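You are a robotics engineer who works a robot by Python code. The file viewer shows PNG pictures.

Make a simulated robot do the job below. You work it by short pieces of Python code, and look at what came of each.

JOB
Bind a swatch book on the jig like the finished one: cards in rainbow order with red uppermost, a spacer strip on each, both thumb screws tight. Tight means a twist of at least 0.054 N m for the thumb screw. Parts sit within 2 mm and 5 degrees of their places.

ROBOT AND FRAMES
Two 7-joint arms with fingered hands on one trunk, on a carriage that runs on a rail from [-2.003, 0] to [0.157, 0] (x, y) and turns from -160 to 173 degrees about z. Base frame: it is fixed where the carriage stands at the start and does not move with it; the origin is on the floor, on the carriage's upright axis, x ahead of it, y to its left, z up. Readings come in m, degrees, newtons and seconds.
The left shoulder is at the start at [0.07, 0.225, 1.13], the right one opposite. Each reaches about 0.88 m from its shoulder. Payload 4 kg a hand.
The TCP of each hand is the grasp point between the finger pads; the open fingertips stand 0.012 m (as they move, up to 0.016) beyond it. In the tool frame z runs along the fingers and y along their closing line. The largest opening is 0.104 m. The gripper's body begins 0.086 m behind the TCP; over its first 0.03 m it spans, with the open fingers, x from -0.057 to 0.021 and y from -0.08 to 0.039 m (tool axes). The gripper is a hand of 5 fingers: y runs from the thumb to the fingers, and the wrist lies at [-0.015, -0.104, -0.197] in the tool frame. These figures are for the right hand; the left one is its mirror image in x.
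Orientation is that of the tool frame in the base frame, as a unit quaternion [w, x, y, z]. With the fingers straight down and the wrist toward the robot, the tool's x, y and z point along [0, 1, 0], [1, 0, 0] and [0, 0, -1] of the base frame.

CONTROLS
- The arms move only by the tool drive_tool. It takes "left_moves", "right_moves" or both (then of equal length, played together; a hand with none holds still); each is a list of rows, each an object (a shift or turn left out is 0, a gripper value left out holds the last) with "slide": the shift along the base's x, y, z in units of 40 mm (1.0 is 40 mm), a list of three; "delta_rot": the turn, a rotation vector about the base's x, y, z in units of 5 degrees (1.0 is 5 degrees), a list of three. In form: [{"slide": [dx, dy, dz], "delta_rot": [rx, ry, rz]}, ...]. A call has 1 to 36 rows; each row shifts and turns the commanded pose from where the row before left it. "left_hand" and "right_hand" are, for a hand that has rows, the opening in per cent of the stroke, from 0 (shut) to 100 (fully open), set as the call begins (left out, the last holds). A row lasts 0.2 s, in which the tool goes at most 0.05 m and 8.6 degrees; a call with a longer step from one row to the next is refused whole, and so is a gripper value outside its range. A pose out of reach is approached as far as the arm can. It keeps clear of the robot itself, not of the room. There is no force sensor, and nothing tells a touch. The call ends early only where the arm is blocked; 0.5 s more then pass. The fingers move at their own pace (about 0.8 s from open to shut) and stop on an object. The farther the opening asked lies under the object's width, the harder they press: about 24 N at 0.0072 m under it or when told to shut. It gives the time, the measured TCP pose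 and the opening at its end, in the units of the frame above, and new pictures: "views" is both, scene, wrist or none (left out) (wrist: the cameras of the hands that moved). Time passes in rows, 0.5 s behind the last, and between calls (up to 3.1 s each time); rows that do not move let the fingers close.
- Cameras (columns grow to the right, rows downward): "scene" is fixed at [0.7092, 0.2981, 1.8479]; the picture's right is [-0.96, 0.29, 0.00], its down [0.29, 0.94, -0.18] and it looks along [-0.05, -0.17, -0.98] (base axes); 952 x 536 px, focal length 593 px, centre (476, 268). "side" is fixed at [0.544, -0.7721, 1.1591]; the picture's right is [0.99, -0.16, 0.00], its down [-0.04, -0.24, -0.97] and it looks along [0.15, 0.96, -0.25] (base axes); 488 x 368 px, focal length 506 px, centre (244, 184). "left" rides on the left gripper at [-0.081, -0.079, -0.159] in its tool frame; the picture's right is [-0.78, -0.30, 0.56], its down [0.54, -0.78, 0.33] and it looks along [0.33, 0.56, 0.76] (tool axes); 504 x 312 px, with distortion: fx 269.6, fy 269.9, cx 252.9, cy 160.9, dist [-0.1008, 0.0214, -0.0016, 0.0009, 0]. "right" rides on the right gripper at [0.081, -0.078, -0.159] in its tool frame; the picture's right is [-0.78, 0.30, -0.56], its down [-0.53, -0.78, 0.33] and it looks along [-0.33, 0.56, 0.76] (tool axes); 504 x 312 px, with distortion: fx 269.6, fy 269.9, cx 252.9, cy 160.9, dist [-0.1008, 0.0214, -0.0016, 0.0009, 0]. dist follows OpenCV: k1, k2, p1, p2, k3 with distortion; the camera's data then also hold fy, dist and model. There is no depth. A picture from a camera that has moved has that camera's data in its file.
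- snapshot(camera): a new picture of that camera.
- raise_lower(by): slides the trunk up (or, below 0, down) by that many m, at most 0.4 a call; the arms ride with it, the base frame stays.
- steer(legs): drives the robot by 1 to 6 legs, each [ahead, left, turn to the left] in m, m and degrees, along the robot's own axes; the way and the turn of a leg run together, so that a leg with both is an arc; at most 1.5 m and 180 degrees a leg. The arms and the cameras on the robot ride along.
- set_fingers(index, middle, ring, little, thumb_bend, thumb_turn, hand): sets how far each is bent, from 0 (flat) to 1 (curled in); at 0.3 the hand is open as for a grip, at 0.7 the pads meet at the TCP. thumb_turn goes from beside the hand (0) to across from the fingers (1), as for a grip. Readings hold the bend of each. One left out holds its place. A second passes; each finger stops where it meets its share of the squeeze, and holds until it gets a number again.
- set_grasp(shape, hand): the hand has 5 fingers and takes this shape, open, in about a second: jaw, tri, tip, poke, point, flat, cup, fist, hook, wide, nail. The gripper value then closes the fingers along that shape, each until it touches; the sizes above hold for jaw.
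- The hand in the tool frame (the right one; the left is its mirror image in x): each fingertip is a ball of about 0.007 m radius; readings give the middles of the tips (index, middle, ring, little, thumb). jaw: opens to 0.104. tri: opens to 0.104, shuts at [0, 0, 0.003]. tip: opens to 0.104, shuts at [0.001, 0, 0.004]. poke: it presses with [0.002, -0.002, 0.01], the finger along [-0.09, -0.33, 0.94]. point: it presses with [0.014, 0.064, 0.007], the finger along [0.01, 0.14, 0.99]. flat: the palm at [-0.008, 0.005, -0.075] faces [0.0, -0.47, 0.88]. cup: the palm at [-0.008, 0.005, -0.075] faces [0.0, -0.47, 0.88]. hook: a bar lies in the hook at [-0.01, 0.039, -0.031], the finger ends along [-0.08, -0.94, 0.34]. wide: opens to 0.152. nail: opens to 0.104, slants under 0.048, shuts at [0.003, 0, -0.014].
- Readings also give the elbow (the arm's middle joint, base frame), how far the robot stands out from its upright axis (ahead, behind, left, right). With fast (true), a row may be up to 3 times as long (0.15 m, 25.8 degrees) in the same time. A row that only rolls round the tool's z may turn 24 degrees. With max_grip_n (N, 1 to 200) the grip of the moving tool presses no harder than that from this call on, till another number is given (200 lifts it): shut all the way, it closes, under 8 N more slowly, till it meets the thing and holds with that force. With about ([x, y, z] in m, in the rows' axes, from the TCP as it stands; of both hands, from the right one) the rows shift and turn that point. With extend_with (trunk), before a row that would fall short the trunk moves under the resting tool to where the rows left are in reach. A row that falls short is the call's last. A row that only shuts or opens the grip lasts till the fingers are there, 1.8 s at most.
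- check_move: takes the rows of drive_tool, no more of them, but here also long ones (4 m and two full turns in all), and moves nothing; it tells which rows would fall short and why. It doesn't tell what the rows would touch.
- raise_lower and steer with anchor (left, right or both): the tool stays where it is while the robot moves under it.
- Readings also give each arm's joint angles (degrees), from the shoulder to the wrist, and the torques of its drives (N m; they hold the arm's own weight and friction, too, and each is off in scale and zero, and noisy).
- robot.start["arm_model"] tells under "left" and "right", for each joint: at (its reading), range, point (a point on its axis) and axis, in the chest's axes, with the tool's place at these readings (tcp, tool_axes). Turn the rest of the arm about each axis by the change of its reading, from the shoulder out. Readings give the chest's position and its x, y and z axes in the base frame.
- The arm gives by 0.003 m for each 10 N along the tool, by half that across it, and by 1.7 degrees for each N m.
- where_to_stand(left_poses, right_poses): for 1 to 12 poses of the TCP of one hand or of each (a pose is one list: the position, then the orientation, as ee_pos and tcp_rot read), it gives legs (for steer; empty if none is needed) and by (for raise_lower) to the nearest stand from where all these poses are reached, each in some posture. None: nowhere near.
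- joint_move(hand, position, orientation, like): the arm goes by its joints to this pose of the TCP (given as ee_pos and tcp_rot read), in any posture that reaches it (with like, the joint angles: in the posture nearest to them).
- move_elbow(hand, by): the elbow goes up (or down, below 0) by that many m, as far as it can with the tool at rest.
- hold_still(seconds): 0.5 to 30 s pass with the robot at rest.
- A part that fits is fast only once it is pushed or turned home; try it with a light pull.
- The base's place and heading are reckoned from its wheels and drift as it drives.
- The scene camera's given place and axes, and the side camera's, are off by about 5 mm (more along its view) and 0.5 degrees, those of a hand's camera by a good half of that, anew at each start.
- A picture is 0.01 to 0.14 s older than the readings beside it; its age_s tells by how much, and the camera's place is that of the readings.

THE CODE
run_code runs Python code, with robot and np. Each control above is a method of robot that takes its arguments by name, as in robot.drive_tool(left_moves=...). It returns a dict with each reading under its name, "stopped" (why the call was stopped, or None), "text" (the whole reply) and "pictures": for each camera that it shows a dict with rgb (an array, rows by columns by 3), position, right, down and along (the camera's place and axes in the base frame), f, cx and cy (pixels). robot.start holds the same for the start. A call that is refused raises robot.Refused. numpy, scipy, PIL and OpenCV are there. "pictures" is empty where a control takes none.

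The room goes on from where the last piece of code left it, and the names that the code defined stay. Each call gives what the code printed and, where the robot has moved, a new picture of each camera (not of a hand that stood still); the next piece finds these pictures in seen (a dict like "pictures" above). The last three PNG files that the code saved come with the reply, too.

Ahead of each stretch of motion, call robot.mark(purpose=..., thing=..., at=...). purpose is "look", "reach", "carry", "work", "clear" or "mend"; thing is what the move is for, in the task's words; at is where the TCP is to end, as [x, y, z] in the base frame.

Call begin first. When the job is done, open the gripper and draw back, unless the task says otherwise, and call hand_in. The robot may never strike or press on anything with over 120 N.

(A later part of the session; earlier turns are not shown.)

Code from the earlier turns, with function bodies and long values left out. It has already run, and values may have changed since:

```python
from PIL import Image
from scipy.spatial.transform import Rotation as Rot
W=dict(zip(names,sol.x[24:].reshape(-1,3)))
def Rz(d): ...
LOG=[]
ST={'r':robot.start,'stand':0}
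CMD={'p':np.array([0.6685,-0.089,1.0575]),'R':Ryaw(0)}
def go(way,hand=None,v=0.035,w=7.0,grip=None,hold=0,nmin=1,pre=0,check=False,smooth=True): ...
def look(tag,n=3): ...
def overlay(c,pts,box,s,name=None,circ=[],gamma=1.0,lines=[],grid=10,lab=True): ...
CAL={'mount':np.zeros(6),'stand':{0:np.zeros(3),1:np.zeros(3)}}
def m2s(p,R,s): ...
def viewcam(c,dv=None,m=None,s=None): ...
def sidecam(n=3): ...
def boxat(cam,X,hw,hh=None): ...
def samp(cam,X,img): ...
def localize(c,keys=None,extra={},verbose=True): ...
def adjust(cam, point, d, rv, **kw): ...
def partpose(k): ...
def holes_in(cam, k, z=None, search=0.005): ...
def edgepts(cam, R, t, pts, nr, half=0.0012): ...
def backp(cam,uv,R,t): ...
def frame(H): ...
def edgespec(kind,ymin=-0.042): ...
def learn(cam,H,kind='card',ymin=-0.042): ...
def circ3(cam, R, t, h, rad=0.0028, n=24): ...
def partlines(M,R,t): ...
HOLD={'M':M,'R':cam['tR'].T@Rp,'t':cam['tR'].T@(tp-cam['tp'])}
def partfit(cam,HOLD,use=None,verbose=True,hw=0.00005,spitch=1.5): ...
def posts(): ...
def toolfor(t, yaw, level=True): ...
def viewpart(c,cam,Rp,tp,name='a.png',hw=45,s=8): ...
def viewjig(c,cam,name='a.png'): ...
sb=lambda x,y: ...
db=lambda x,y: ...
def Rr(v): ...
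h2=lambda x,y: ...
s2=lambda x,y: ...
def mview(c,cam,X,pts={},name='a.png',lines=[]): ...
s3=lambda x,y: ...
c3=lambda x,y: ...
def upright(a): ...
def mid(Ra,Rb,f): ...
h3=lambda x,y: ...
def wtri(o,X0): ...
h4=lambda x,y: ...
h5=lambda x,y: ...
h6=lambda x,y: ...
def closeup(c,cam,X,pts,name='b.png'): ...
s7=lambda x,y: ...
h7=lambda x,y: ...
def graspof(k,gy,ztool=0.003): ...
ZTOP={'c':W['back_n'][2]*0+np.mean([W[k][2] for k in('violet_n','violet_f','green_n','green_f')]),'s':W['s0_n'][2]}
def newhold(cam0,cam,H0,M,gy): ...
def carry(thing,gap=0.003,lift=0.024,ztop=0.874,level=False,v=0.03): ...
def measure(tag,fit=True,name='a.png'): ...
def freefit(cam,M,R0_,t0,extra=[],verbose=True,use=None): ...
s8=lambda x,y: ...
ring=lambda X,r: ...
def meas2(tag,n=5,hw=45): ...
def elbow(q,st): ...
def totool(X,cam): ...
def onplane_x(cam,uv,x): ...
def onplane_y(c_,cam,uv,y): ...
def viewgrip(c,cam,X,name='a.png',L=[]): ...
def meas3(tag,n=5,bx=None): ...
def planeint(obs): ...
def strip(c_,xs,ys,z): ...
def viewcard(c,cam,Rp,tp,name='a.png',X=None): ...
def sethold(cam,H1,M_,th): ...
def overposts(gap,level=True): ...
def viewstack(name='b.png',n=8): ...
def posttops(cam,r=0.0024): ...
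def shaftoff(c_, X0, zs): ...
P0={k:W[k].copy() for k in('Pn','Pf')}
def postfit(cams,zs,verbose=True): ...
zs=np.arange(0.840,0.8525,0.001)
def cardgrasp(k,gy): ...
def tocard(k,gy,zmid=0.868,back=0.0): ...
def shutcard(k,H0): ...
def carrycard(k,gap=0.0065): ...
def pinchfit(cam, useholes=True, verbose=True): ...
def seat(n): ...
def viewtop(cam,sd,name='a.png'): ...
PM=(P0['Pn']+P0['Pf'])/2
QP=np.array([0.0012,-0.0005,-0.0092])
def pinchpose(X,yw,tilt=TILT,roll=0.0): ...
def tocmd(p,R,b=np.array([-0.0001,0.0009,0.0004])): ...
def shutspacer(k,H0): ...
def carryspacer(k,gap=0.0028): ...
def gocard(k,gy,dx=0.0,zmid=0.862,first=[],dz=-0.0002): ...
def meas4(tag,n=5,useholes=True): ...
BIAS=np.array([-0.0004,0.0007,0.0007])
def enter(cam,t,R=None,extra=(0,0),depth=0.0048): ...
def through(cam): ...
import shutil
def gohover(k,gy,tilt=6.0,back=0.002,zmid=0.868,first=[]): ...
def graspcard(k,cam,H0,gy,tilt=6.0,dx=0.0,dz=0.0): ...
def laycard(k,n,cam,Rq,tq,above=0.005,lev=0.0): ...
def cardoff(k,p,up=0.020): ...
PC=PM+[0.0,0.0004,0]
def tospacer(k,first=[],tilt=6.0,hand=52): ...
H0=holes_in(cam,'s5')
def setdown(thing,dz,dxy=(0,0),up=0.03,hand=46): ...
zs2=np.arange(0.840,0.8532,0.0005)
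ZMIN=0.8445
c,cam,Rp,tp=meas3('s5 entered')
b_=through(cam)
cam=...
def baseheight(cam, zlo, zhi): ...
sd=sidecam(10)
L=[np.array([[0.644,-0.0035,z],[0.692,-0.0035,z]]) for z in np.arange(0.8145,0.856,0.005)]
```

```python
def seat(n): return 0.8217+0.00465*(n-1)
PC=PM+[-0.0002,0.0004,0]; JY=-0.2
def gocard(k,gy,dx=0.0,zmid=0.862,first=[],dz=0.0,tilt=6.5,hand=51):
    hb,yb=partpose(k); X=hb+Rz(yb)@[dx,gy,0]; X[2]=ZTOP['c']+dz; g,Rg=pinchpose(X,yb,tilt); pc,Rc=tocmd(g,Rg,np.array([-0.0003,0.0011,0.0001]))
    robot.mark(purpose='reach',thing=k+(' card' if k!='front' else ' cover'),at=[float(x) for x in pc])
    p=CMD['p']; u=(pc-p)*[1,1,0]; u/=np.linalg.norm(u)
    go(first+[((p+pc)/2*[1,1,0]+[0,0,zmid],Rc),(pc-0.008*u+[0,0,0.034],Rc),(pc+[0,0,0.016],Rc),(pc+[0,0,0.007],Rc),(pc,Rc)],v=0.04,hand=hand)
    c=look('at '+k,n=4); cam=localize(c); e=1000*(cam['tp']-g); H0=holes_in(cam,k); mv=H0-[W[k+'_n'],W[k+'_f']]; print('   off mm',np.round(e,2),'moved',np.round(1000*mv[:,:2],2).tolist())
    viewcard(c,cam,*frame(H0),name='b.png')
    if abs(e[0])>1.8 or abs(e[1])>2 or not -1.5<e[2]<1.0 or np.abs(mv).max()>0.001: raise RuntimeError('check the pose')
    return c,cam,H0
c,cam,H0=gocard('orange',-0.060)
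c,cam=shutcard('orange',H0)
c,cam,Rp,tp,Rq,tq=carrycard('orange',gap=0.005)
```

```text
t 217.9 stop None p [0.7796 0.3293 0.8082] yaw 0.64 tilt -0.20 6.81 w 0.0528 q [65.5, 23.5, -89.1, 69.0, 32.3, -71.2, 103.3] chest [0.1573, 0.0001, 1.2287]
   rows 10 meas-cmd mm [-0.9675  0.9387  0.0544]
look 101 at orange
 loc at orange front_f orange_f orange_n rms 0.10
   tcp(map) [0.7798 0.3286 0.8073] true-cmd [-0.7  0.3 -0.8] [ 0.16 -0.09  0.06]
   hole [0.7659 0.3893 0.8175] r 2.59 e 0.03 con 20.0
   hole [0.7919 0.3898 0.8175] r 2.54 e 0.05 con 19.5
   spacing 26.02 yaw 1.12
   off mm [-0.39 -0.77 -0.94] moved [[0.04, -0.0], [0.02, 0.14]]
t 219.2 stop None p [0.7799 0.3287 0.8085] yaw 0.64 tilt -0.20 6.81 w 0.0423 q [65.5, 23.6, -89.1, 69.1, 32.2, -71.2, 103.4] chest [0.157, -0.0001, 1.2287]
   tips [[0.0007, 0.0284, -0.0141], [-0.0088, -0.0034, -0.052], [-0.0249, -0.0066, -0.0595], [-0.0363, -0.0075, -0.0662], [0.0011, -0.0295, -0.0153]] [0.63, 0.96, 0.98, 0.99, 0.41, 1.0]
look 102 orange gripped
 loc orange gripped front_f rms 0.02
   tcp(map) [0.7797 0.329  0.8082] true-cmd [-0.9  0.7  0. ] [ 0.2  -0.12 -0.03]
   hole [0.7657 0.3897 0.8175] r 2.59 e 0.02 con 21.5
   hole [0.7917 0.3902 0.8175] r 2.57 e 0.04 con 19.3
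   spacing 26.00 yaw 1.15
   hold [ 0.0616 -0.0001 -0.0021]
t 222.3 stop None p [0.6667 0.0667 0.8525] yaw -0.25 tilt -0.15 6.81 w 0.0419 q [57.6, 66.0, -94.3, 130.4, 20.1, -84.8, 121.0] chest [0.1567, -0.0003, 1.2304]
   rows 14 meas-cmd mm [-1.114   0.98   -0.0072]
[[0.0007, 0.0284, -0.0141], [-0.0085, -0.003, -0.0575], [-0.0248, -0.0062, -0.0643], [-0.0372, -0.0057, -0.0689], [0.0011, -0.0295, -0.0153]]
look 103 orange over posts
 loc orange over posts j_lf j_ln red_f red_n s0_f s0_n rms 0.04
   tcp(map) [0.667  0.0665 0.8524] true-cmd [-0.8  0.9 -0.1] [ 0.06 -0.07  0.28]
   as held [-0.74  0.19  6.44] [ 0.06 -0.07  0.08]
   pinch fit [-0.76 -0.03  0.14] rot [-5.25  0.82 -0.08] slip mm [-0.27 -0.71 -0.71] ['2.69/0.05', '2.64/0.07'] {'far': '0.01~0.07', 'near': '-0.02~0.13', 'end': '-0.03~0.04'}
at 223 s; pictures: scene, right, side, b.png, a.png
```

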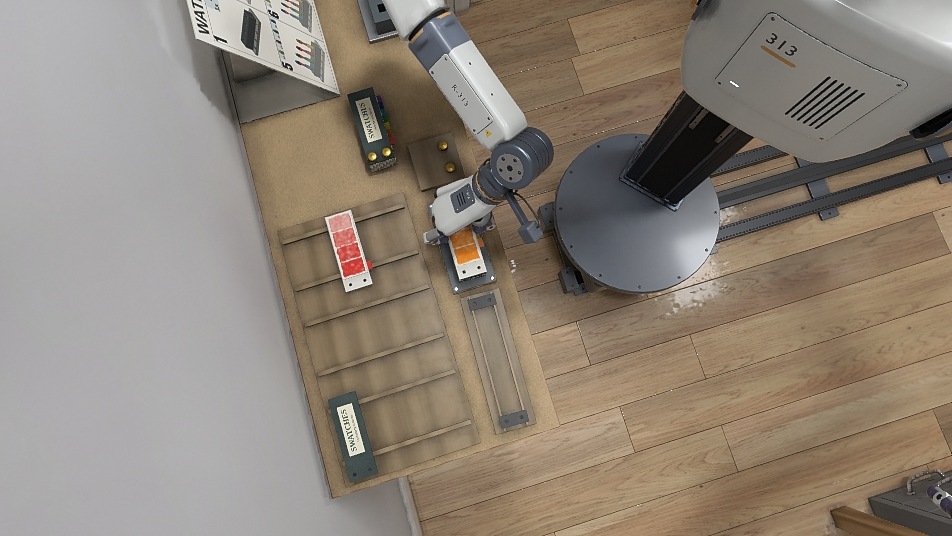

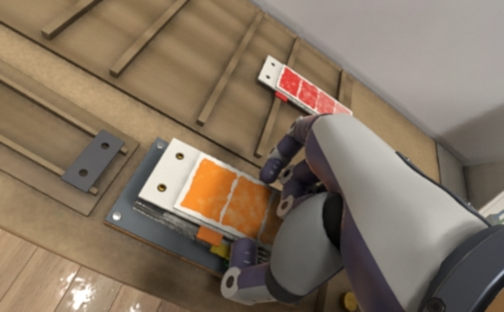

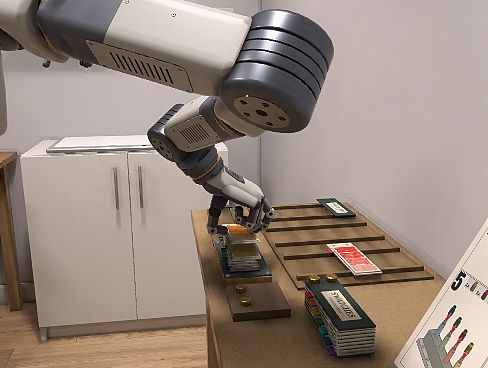

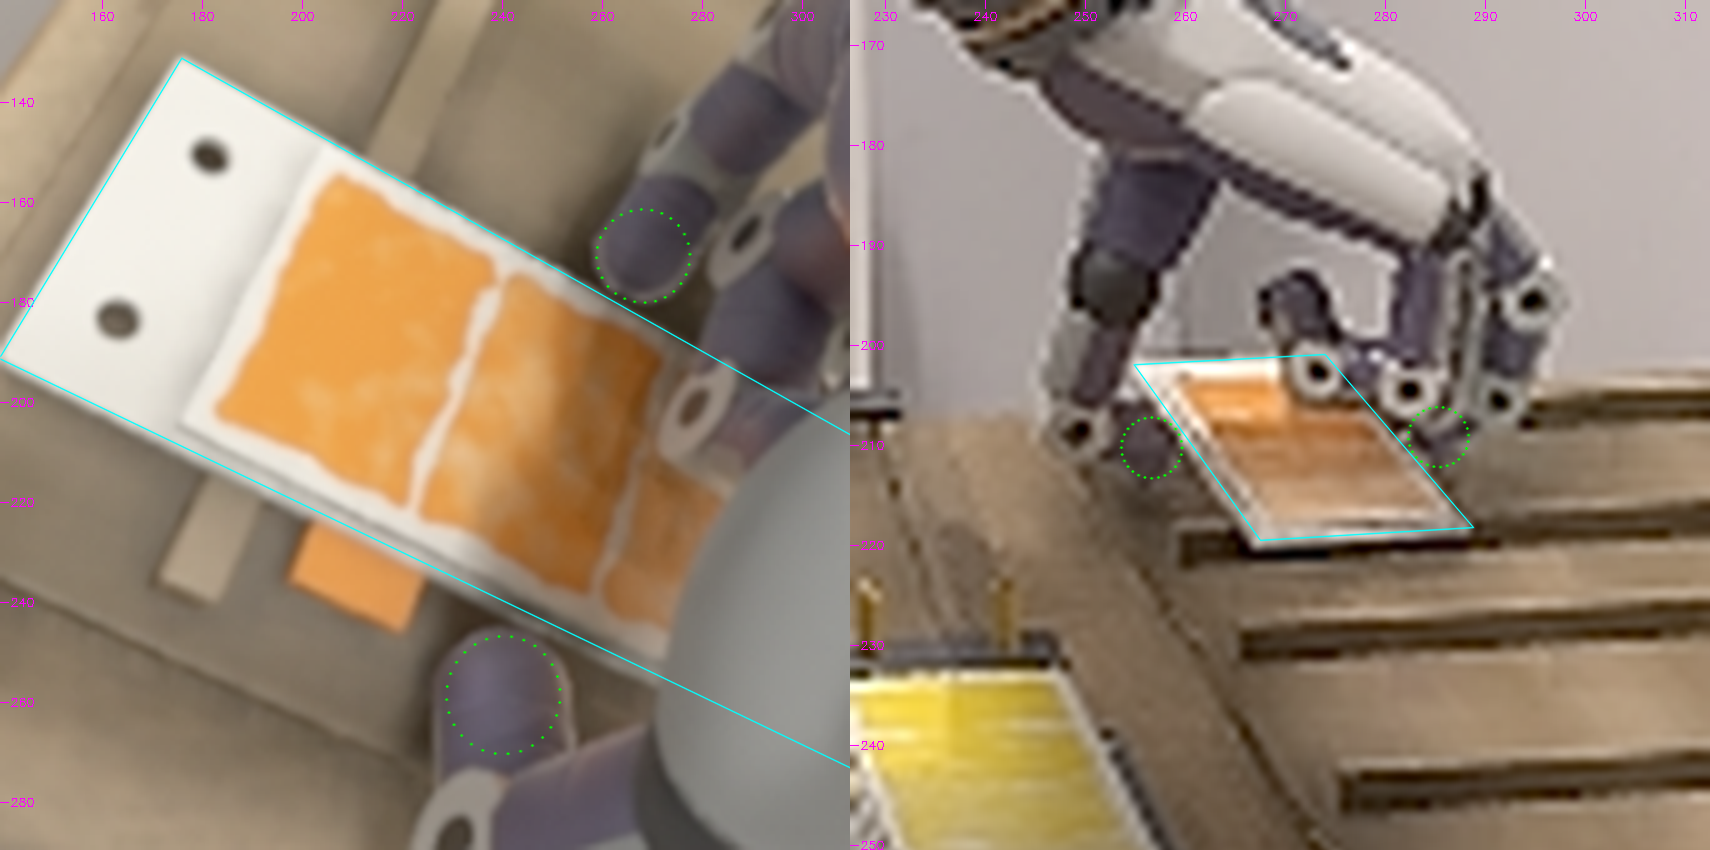

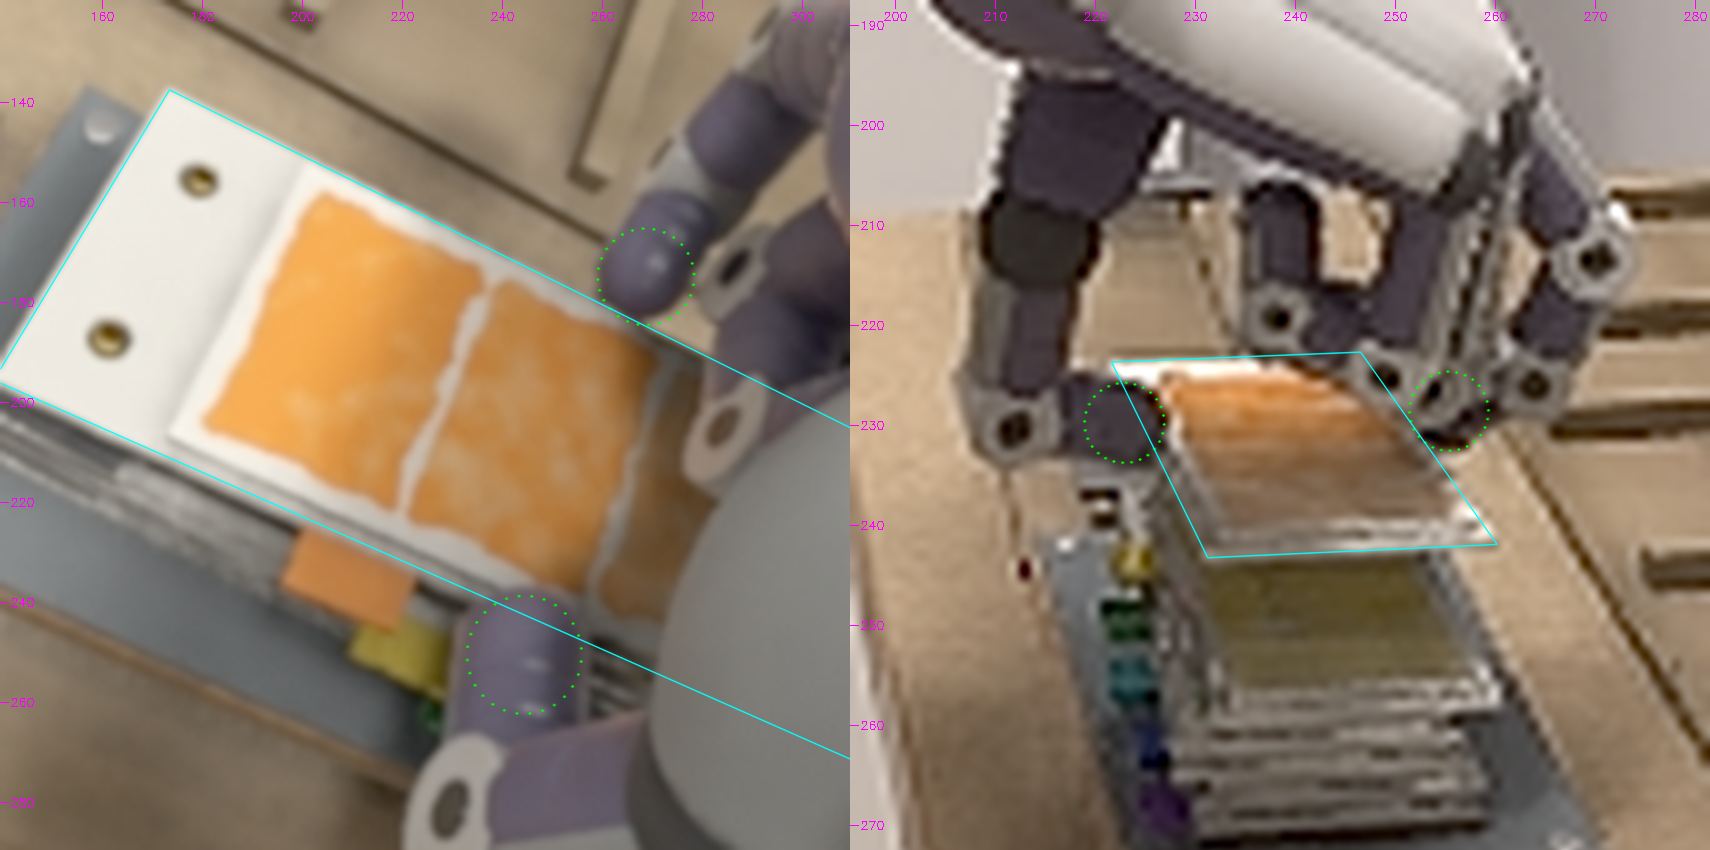

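```python
def laycard(k,n,cam,Rq,tq,above=0.004,lev=0.6):
    piv=cam['tp']+cam['tR']@QP; zp=tq[2]-((Rq[:,2][:2]@(piv-tq)[:2])/Rq[2,2])   # card's top at the pinch
    rv=Rot.from_matrix(Rz(JY)@Rq.T).as_rotvec(degrees=True); ax=lev*rv[0]; zp-=np.radians(ax)*(tq[1]-piv[1])
    d=np.r_[0.5*(PC+PM)[:2]-tq[:2],seat(n)+above-zp]
    err=m2s(cam['tp'],cam['tR'],CAL['stand'][ST['stand']])[0]-CMD['p']; d+=0.7*(err-BIAS)
    p,R=adjust(cam,tq,d,[ax,0,rv[2]]); print('   down',np.round(1000*d,1),'turn',np.round(rv,1))
    HOLD['R']=cam['tR'].T@Rq; HOLD['t']=cam['tR'].T@(tq-cam['tp'])
    go((p,R),nmin=max(3,int(np.ceil(-d[2]/0.004)))); return p
def cardoff(k,p,up=0.018):
    robot.mark(purpose='clear',thing=k+(' card' if k!='front' else ' cover'),at=[float(x) for x in p+[0,0,up]])
    go((p+[0,0,up],CMD['R']),hand=46,pre=1,v=0.01)
    c=look(k+' placed',n=5); cam=localize(c); sd=sidecam(6); z_=zs2[zs2>ZMIN]; res=postfit([(cam,0.0002,z_),(sd,0.0004,z_)],zs) if len(z_)>3 else None
    viewtop(cam,sd); Image.fromarray(posttops(cam)).save('b.png'); return c,cam,res
ZMIN=0.848
p=laycard('orange',6,cam,Rq,tq)
c,cam,Rp,tp,Rq,tq=meas4('orange low',useholes=False); shutil.copy('a.png','c.png'); b_=through(cam); print(b_)
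if min(b_)>0.2 and tq[2]<PM[2]-0.004: c,cam,res=cardoff('orange',p); print(baseheight(cam,0.835,0.854))
```

```text
down [ 0.6 -0.  -9.3] turn [ 5.2 -0.8 -0.1]
t 223.5 stop None p [0.6678 0.0667 0.8399] yaw -0.57 tilt -0.03 9.98 w 0.0419 q [55.2, 66.8, -94.7, 129.5, 16.5, -80.9, 124.1] chest [0.1567, -0.0003, 1.2304]
   rows 3 meas-cmd mm [-0.4449  0.7543  0.0557]
look 104 orange low
 loc orange low j_ln red_f red_n s0_f s0_n rms 0.03
   tcp(map) [0.6671 0.0666 0.8398] true-cmd [-1.1  0.8 -0.1] [0.05 0.01 0.02]
   as held [-0.17 -0.17 -9.17] [-2.11  0.93 -0.44]
   pinch fit [-0.13 -0.23 -9.48] rot [-2.05  1.93 -0.18] slip mm [ 0.08 -0.05 -0.36] ['2.94/0.33', '2.85/0.42'] {'far': '0.03~0.05', 'near': '-0.01~0.09', 'end': '-0.02~0.04'}
[0.40294674038887024, 0.40244993567466736]
t 225.5 stop None p [0.6672 0.067  0.8591] yaw -0.57 tilt -0.03 9.98 w 0.0483 q [56.6, 68.0, -93.2, 131.7, 18.9, -82.5, 122.7] chest [0.1567, -0.0003, 1.2304]
   rows 4 meas-cmd mm [-1.0449  1.0543  1.2557]
look 105 orange placed
 loc orange placed j_ln red_f red_n s0_f s0_n rms 0.04
   tcp(map) [0.6671 0.0668 0.8583] true-cmd [-1.1  0.9  0.5] [ 0.06  0.03 -0.03]
    Pn [-0.31  0.58]  -0.65~0.01 along [ 0.12 -0.99]; -0.45~0.05 along [ 0.99 -0.12];
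    Pf [-0.25  0.02]  -0.04~0.02 along [ 0.08 -1.  ]; -0.32~0.70 along [ 0.99 -0.15];
[0.8442 0.8454]
at 226 s; pictures: scene, right, side, c.png, a.png, b.png
```

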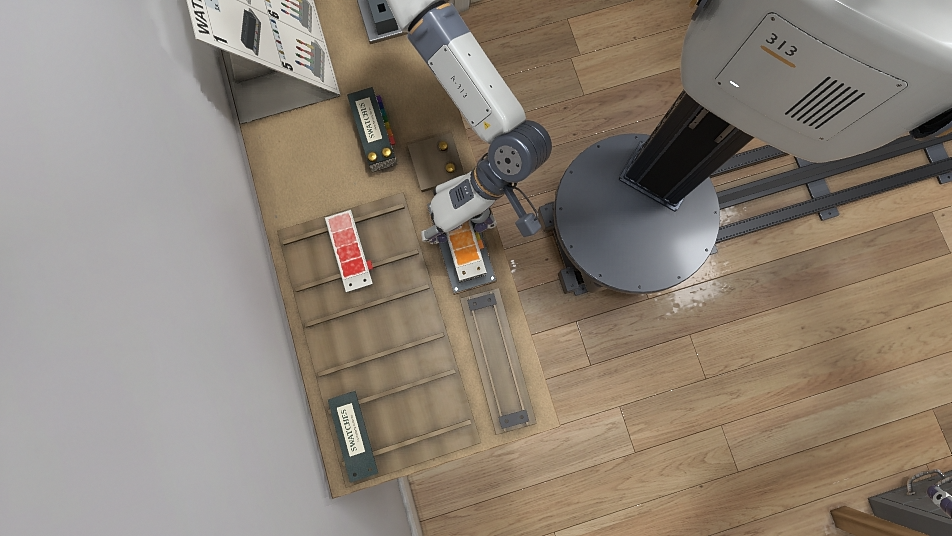

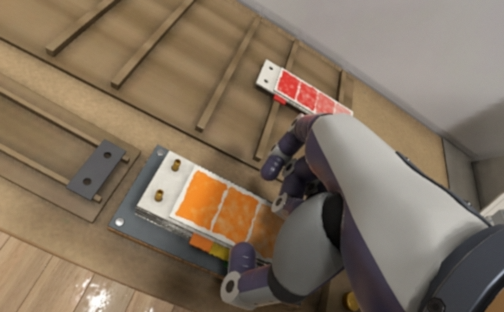

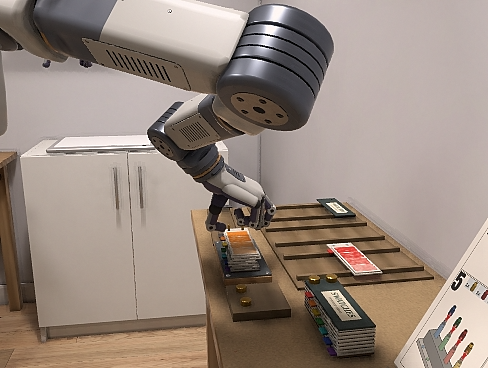

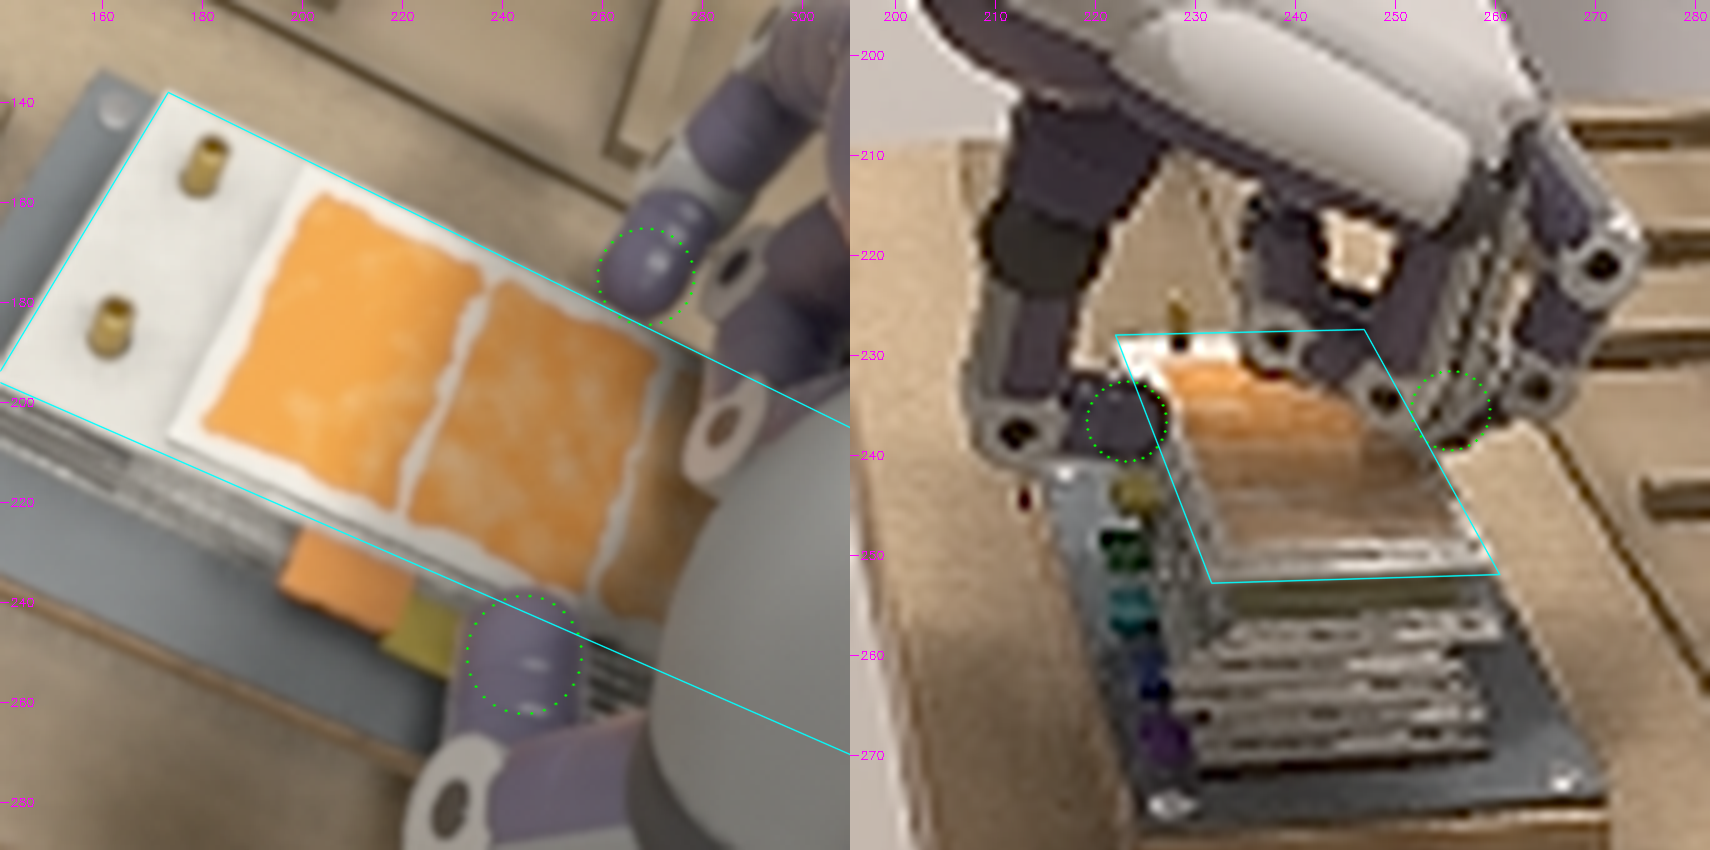

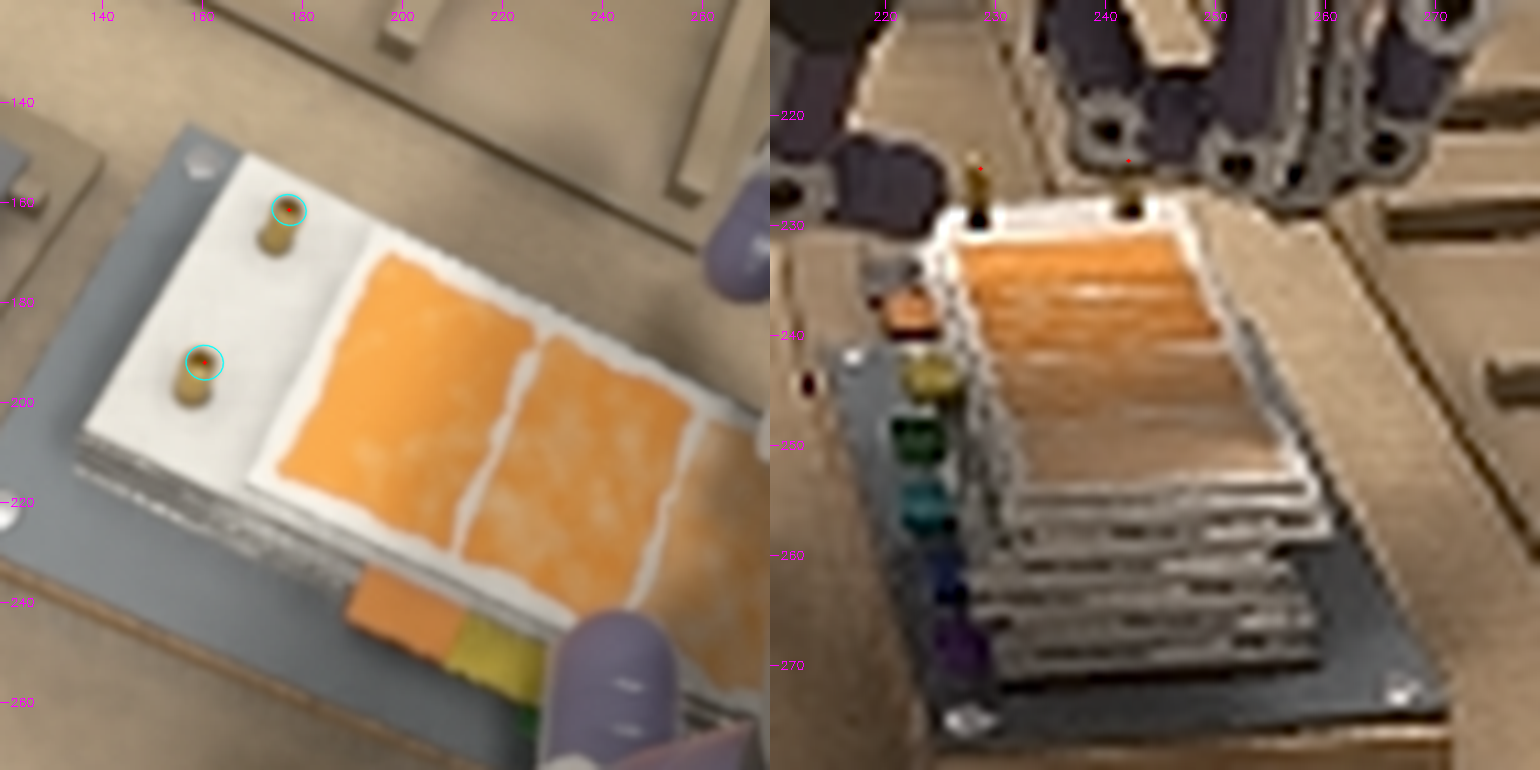

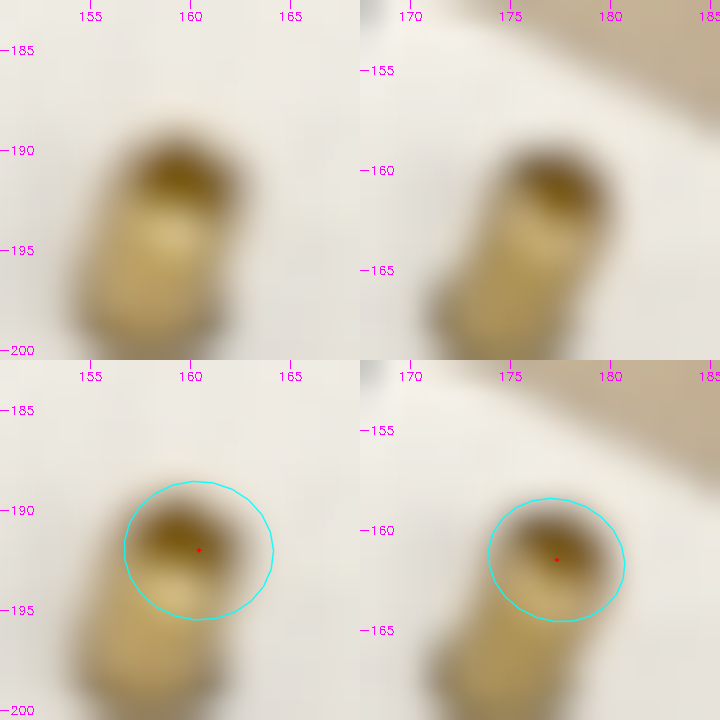

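```python
PC=PM+[-0.0003,0.0003,0]; JY=-1.0
Rsp=pinchpose([0,0,0],-1,6)[1]
c,cam,H0=tospacer('s6',[(CMD['p']+[0,0.04,0.005],Rsp),([0.668,0.24,0.86],Rsp)])
c,cam=shutspacer('s6',H0)
c,cam,Rp,tp=carryspacer('s6')
```

```text
t 228.4 stop None p [0.6708 0.3844 0.8082] yaw -2.26 tilt 0.20 6.24 w 0.0539 q [64.1, 11.1, -90.0, 69.4, 30.2, -83.3, 113.6] chest [0.1566, -0.0001, 1.2301]
   rows 13 meas-cmd mm [-1.0218  1.3187  1.4341]
look 106 at s6
 loc at s6 front_f red_f red_n s6_f s6_n rms 0.07
   tcp(map) [0.6707 0.3845 0.8072] true-cmd [-1.1  1.6  0.4] [ 0.24  0.15 -0.06]
   hole [0.6582 0.3846 0.8164] r 2.73 e 0.05 con 2.5
   hole [0.6842 0.3838 0.8164] r 2.76 e 0.06 con 2.0
   spacing 26.02 yaw -1.74
   off mm [-0.96  0.66  0.02] moved [[0.07, -0.08], [-0.1, 0.11]]
t 229.5 stop None p [0.6713 0.3842 0.8084] yaw -2.27 tilt 0.04 6.24 w 0.0421 q [64.1, 11.2, -90.0, 69.5, 30.2, -83.3, 113.6] chest [0.1567, -0.0002, 1.2301]
   tips [[0.0012, 0.0277, -0.0143], [-0.0089, -0.0037, -0.0505], [-0.025, -0.0068, -0.0563], [-0.0347, -0.0076, -0.0632], [0.0023, -0.029, -0.0144]] [0.63, 0.95, 0.96, 0.97, 0.42, 1.0]
look 107 s6 gripped
 loc s6 gripped front_f red_f red_n rms 0.04
   tcp(map) [0.6713 0.3844 0.8072] true-cmd [-0.5  1.5  0.5] [ 0.26  0.07 -0.06]
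   hole [0.6588 0.3849 0.8164] r 2.78 e 0.05 con 2.2
   hole [0.6848 0.384  0.8164] r 2.77 e 0.11 con 1.7
   spacing 26.06 yaw -1.85
   hold [ 0.0011  0.0004 -0.0091]
t 232.6 stop None p [0.6665 0.1276 0.8502] yaw -1.44 tilt -0.97 6.58 w 0.042 q [61.5, 54.2, -94.6, 123.6, 23.9, -90.7, 122.8] chest [0.1568, -0.0003, 1.2281]
   rows 13 meas-cmd mm [-1.4104  1.0863 -0.9186]
[[0.0013, 0.0286, -0.0134], [-0.0092, -0.0026, -0.057], [-0.0249, -0.0062, -0.0639], [-0.0359, -0.0062, -0.0689], [0.0023, -0.029, -0.0144]]
look 108 s6 over posts
 loc s6 over posts j_lf j_ln red_f red_n s0_f s0_n rms 0.06
   tcp(map) [0.6668 0.1282 0.8506] true-cmd [-1.1  1.8 -0.5] [ 0.19  0.18 -0.03]
   as held [-0.69  1.09  3.58] [ 0.19  0.18 -1.03]
   holes seen-held [[0.66, 0.05], [0.78, 0.02]] ['2.60/0.29/2.1', '2.59/0.21/3.1']
   edge left [ 0.4  0.2  0.2  0.4  0.2  0.3  0.4 -0.1  0.5 -0.1 -0.   0.9]
   edge right [-0.  -0.1 -0.2 -0.1 -0.  -0.  -0.3  0.   0.1]
at 233 s; pictures: scene, right, side, a.png
```

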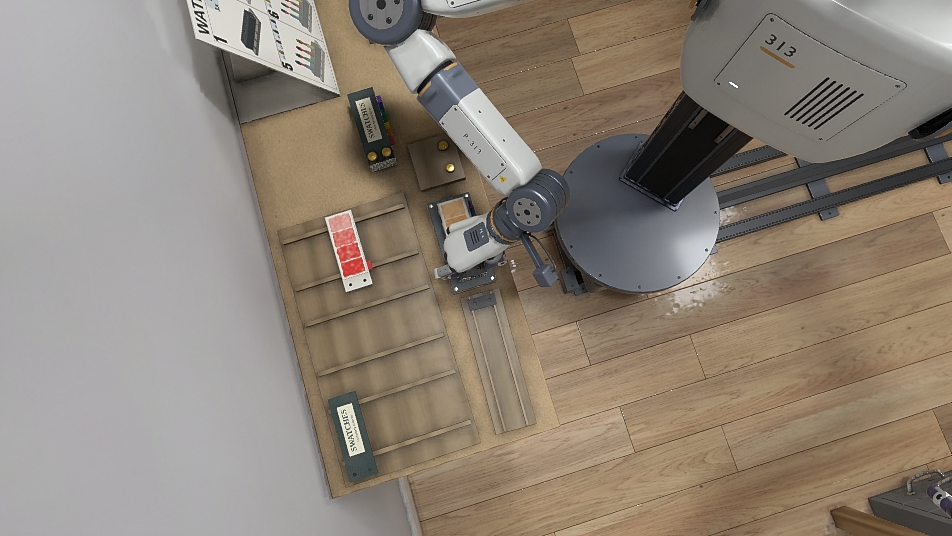

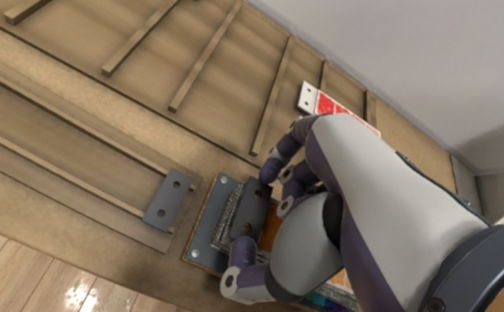

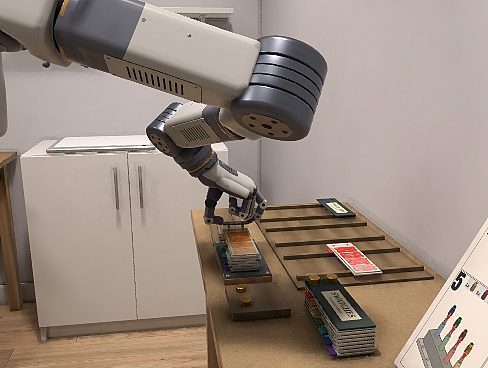

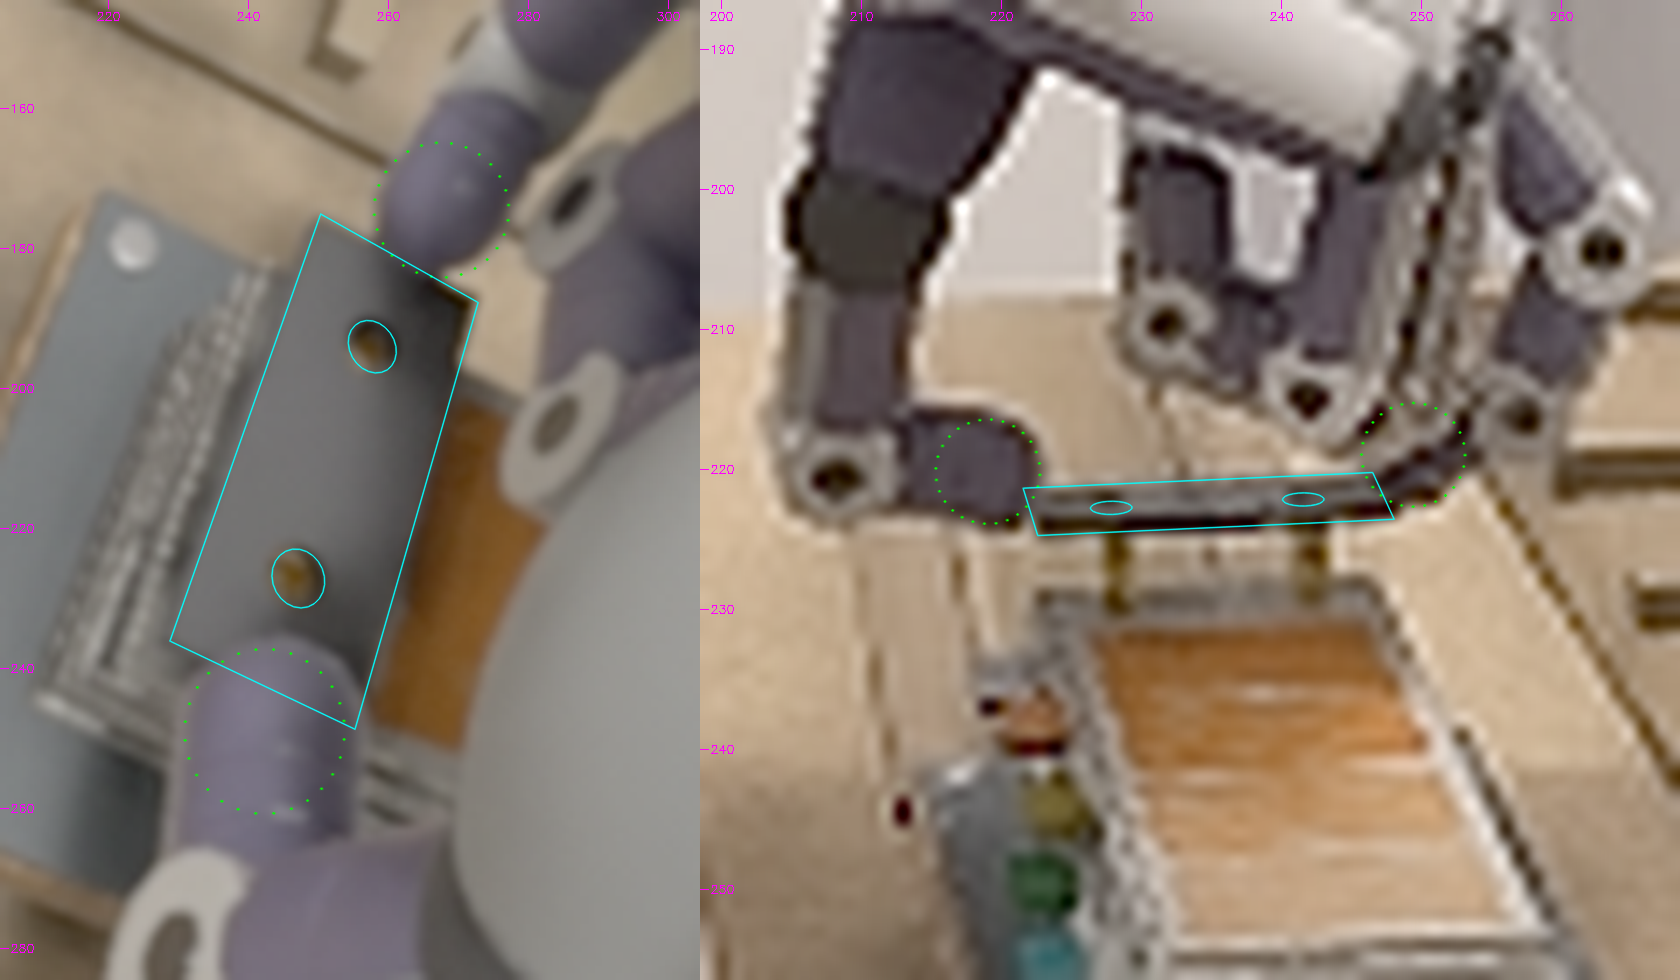

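```python
enter(cam,tp,extra=(-0.0003,-0.0001),depth=0.0042)
c,cam,Rp,tp=meas3('s6 entered'); shutil.copy('a.png','c.png'); b_=through(cam); print(b_,ST['r']['right_width'])
ZMIN=0.850
if min(b_)>0.25 and ST['r']['right_width']>0.04:
    c,cam,res=setdown('spacer strip',0,up=0.018); print(baseheight(cam,0.838,0.8545))
```

```text
shift mm [-0.04 -0.3 ] yaw 0
t 233.8 stop None p [0.6678 0.1276 0.841 ] yaw -1.44 tilt -0.97 6.58 w 0.0416 q [60.5, 53.9, -94.9, 122.5, 22.8, -89.8, 123.1] chest [0.1568, -0.0003, 1.2281]
   rows 4 meas-cmd mm [-0.0712  1.382  -1.4849]
look 109 s6 entered
 loc s6 entered j_lf j_ln red_f red_n s0_f s0_n rms 0.05
   tcp(map) [0.6676 0.1277 0.8413] true-cmd [-0.3  1.5 -1.2] [ 0.2   0.22 -0.04]
   as held [ 0.14  0.52 -5.73] [ 0.19  0.22 -1.04]
   holes seen-held [[-0.5, 0.21], [0.4, -0.24]] ['2.44/0.50/1.9', '2.94/0.41/2.3']
   edge left [0.7 0.6 0.4 0.3 0.6 0.7 0.7 0.5 0.5 0.3 0.2 0.2]
   edge right [-0.9 -1.1 -1.2 -0.6 -0.8 -0.8 -0.4 -0.6 -0.5]
[0.4255644977092743, 0.4216468334197998] 0.0416
t 235.7 stop None p [0.6683 0.127  0.8615] yaw -1.44 tilt -0.97 6.58 w 0.048 q [61.8, 54.9, -93.3, 124.6, 24.8, -91.6, 121.9] chest [0.1569, -0.0002, 1.2281]
   rows 4 meas-cmd mm [0.4288 0.782  1.0151]
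look 110 spacer strip placed
 loc spacer strip placed j_lf j_ln red_f red_n s0_f s0_n rms 0.10
   tcp(map) [0.6679 0.1273 0.8603] true-cmd [ 0.1  1.2 -0.1] [ 0.18  0.18 -0.04]
    Pn [-0.23  0.48]  -0.22~0.01 along [-0.71 -0.71]; -0.45~0.04 along [ 0.99 -0.12];
    Pf [0.09 0.25]  -0.27~0.03 along [-0.58 -0.81]; 0.02~0.07 along [ 0.99 -0.15];
[0.8464 0.8484]
at 236 s; pictures: scene, right, side, c.png, a.png, b.png
```

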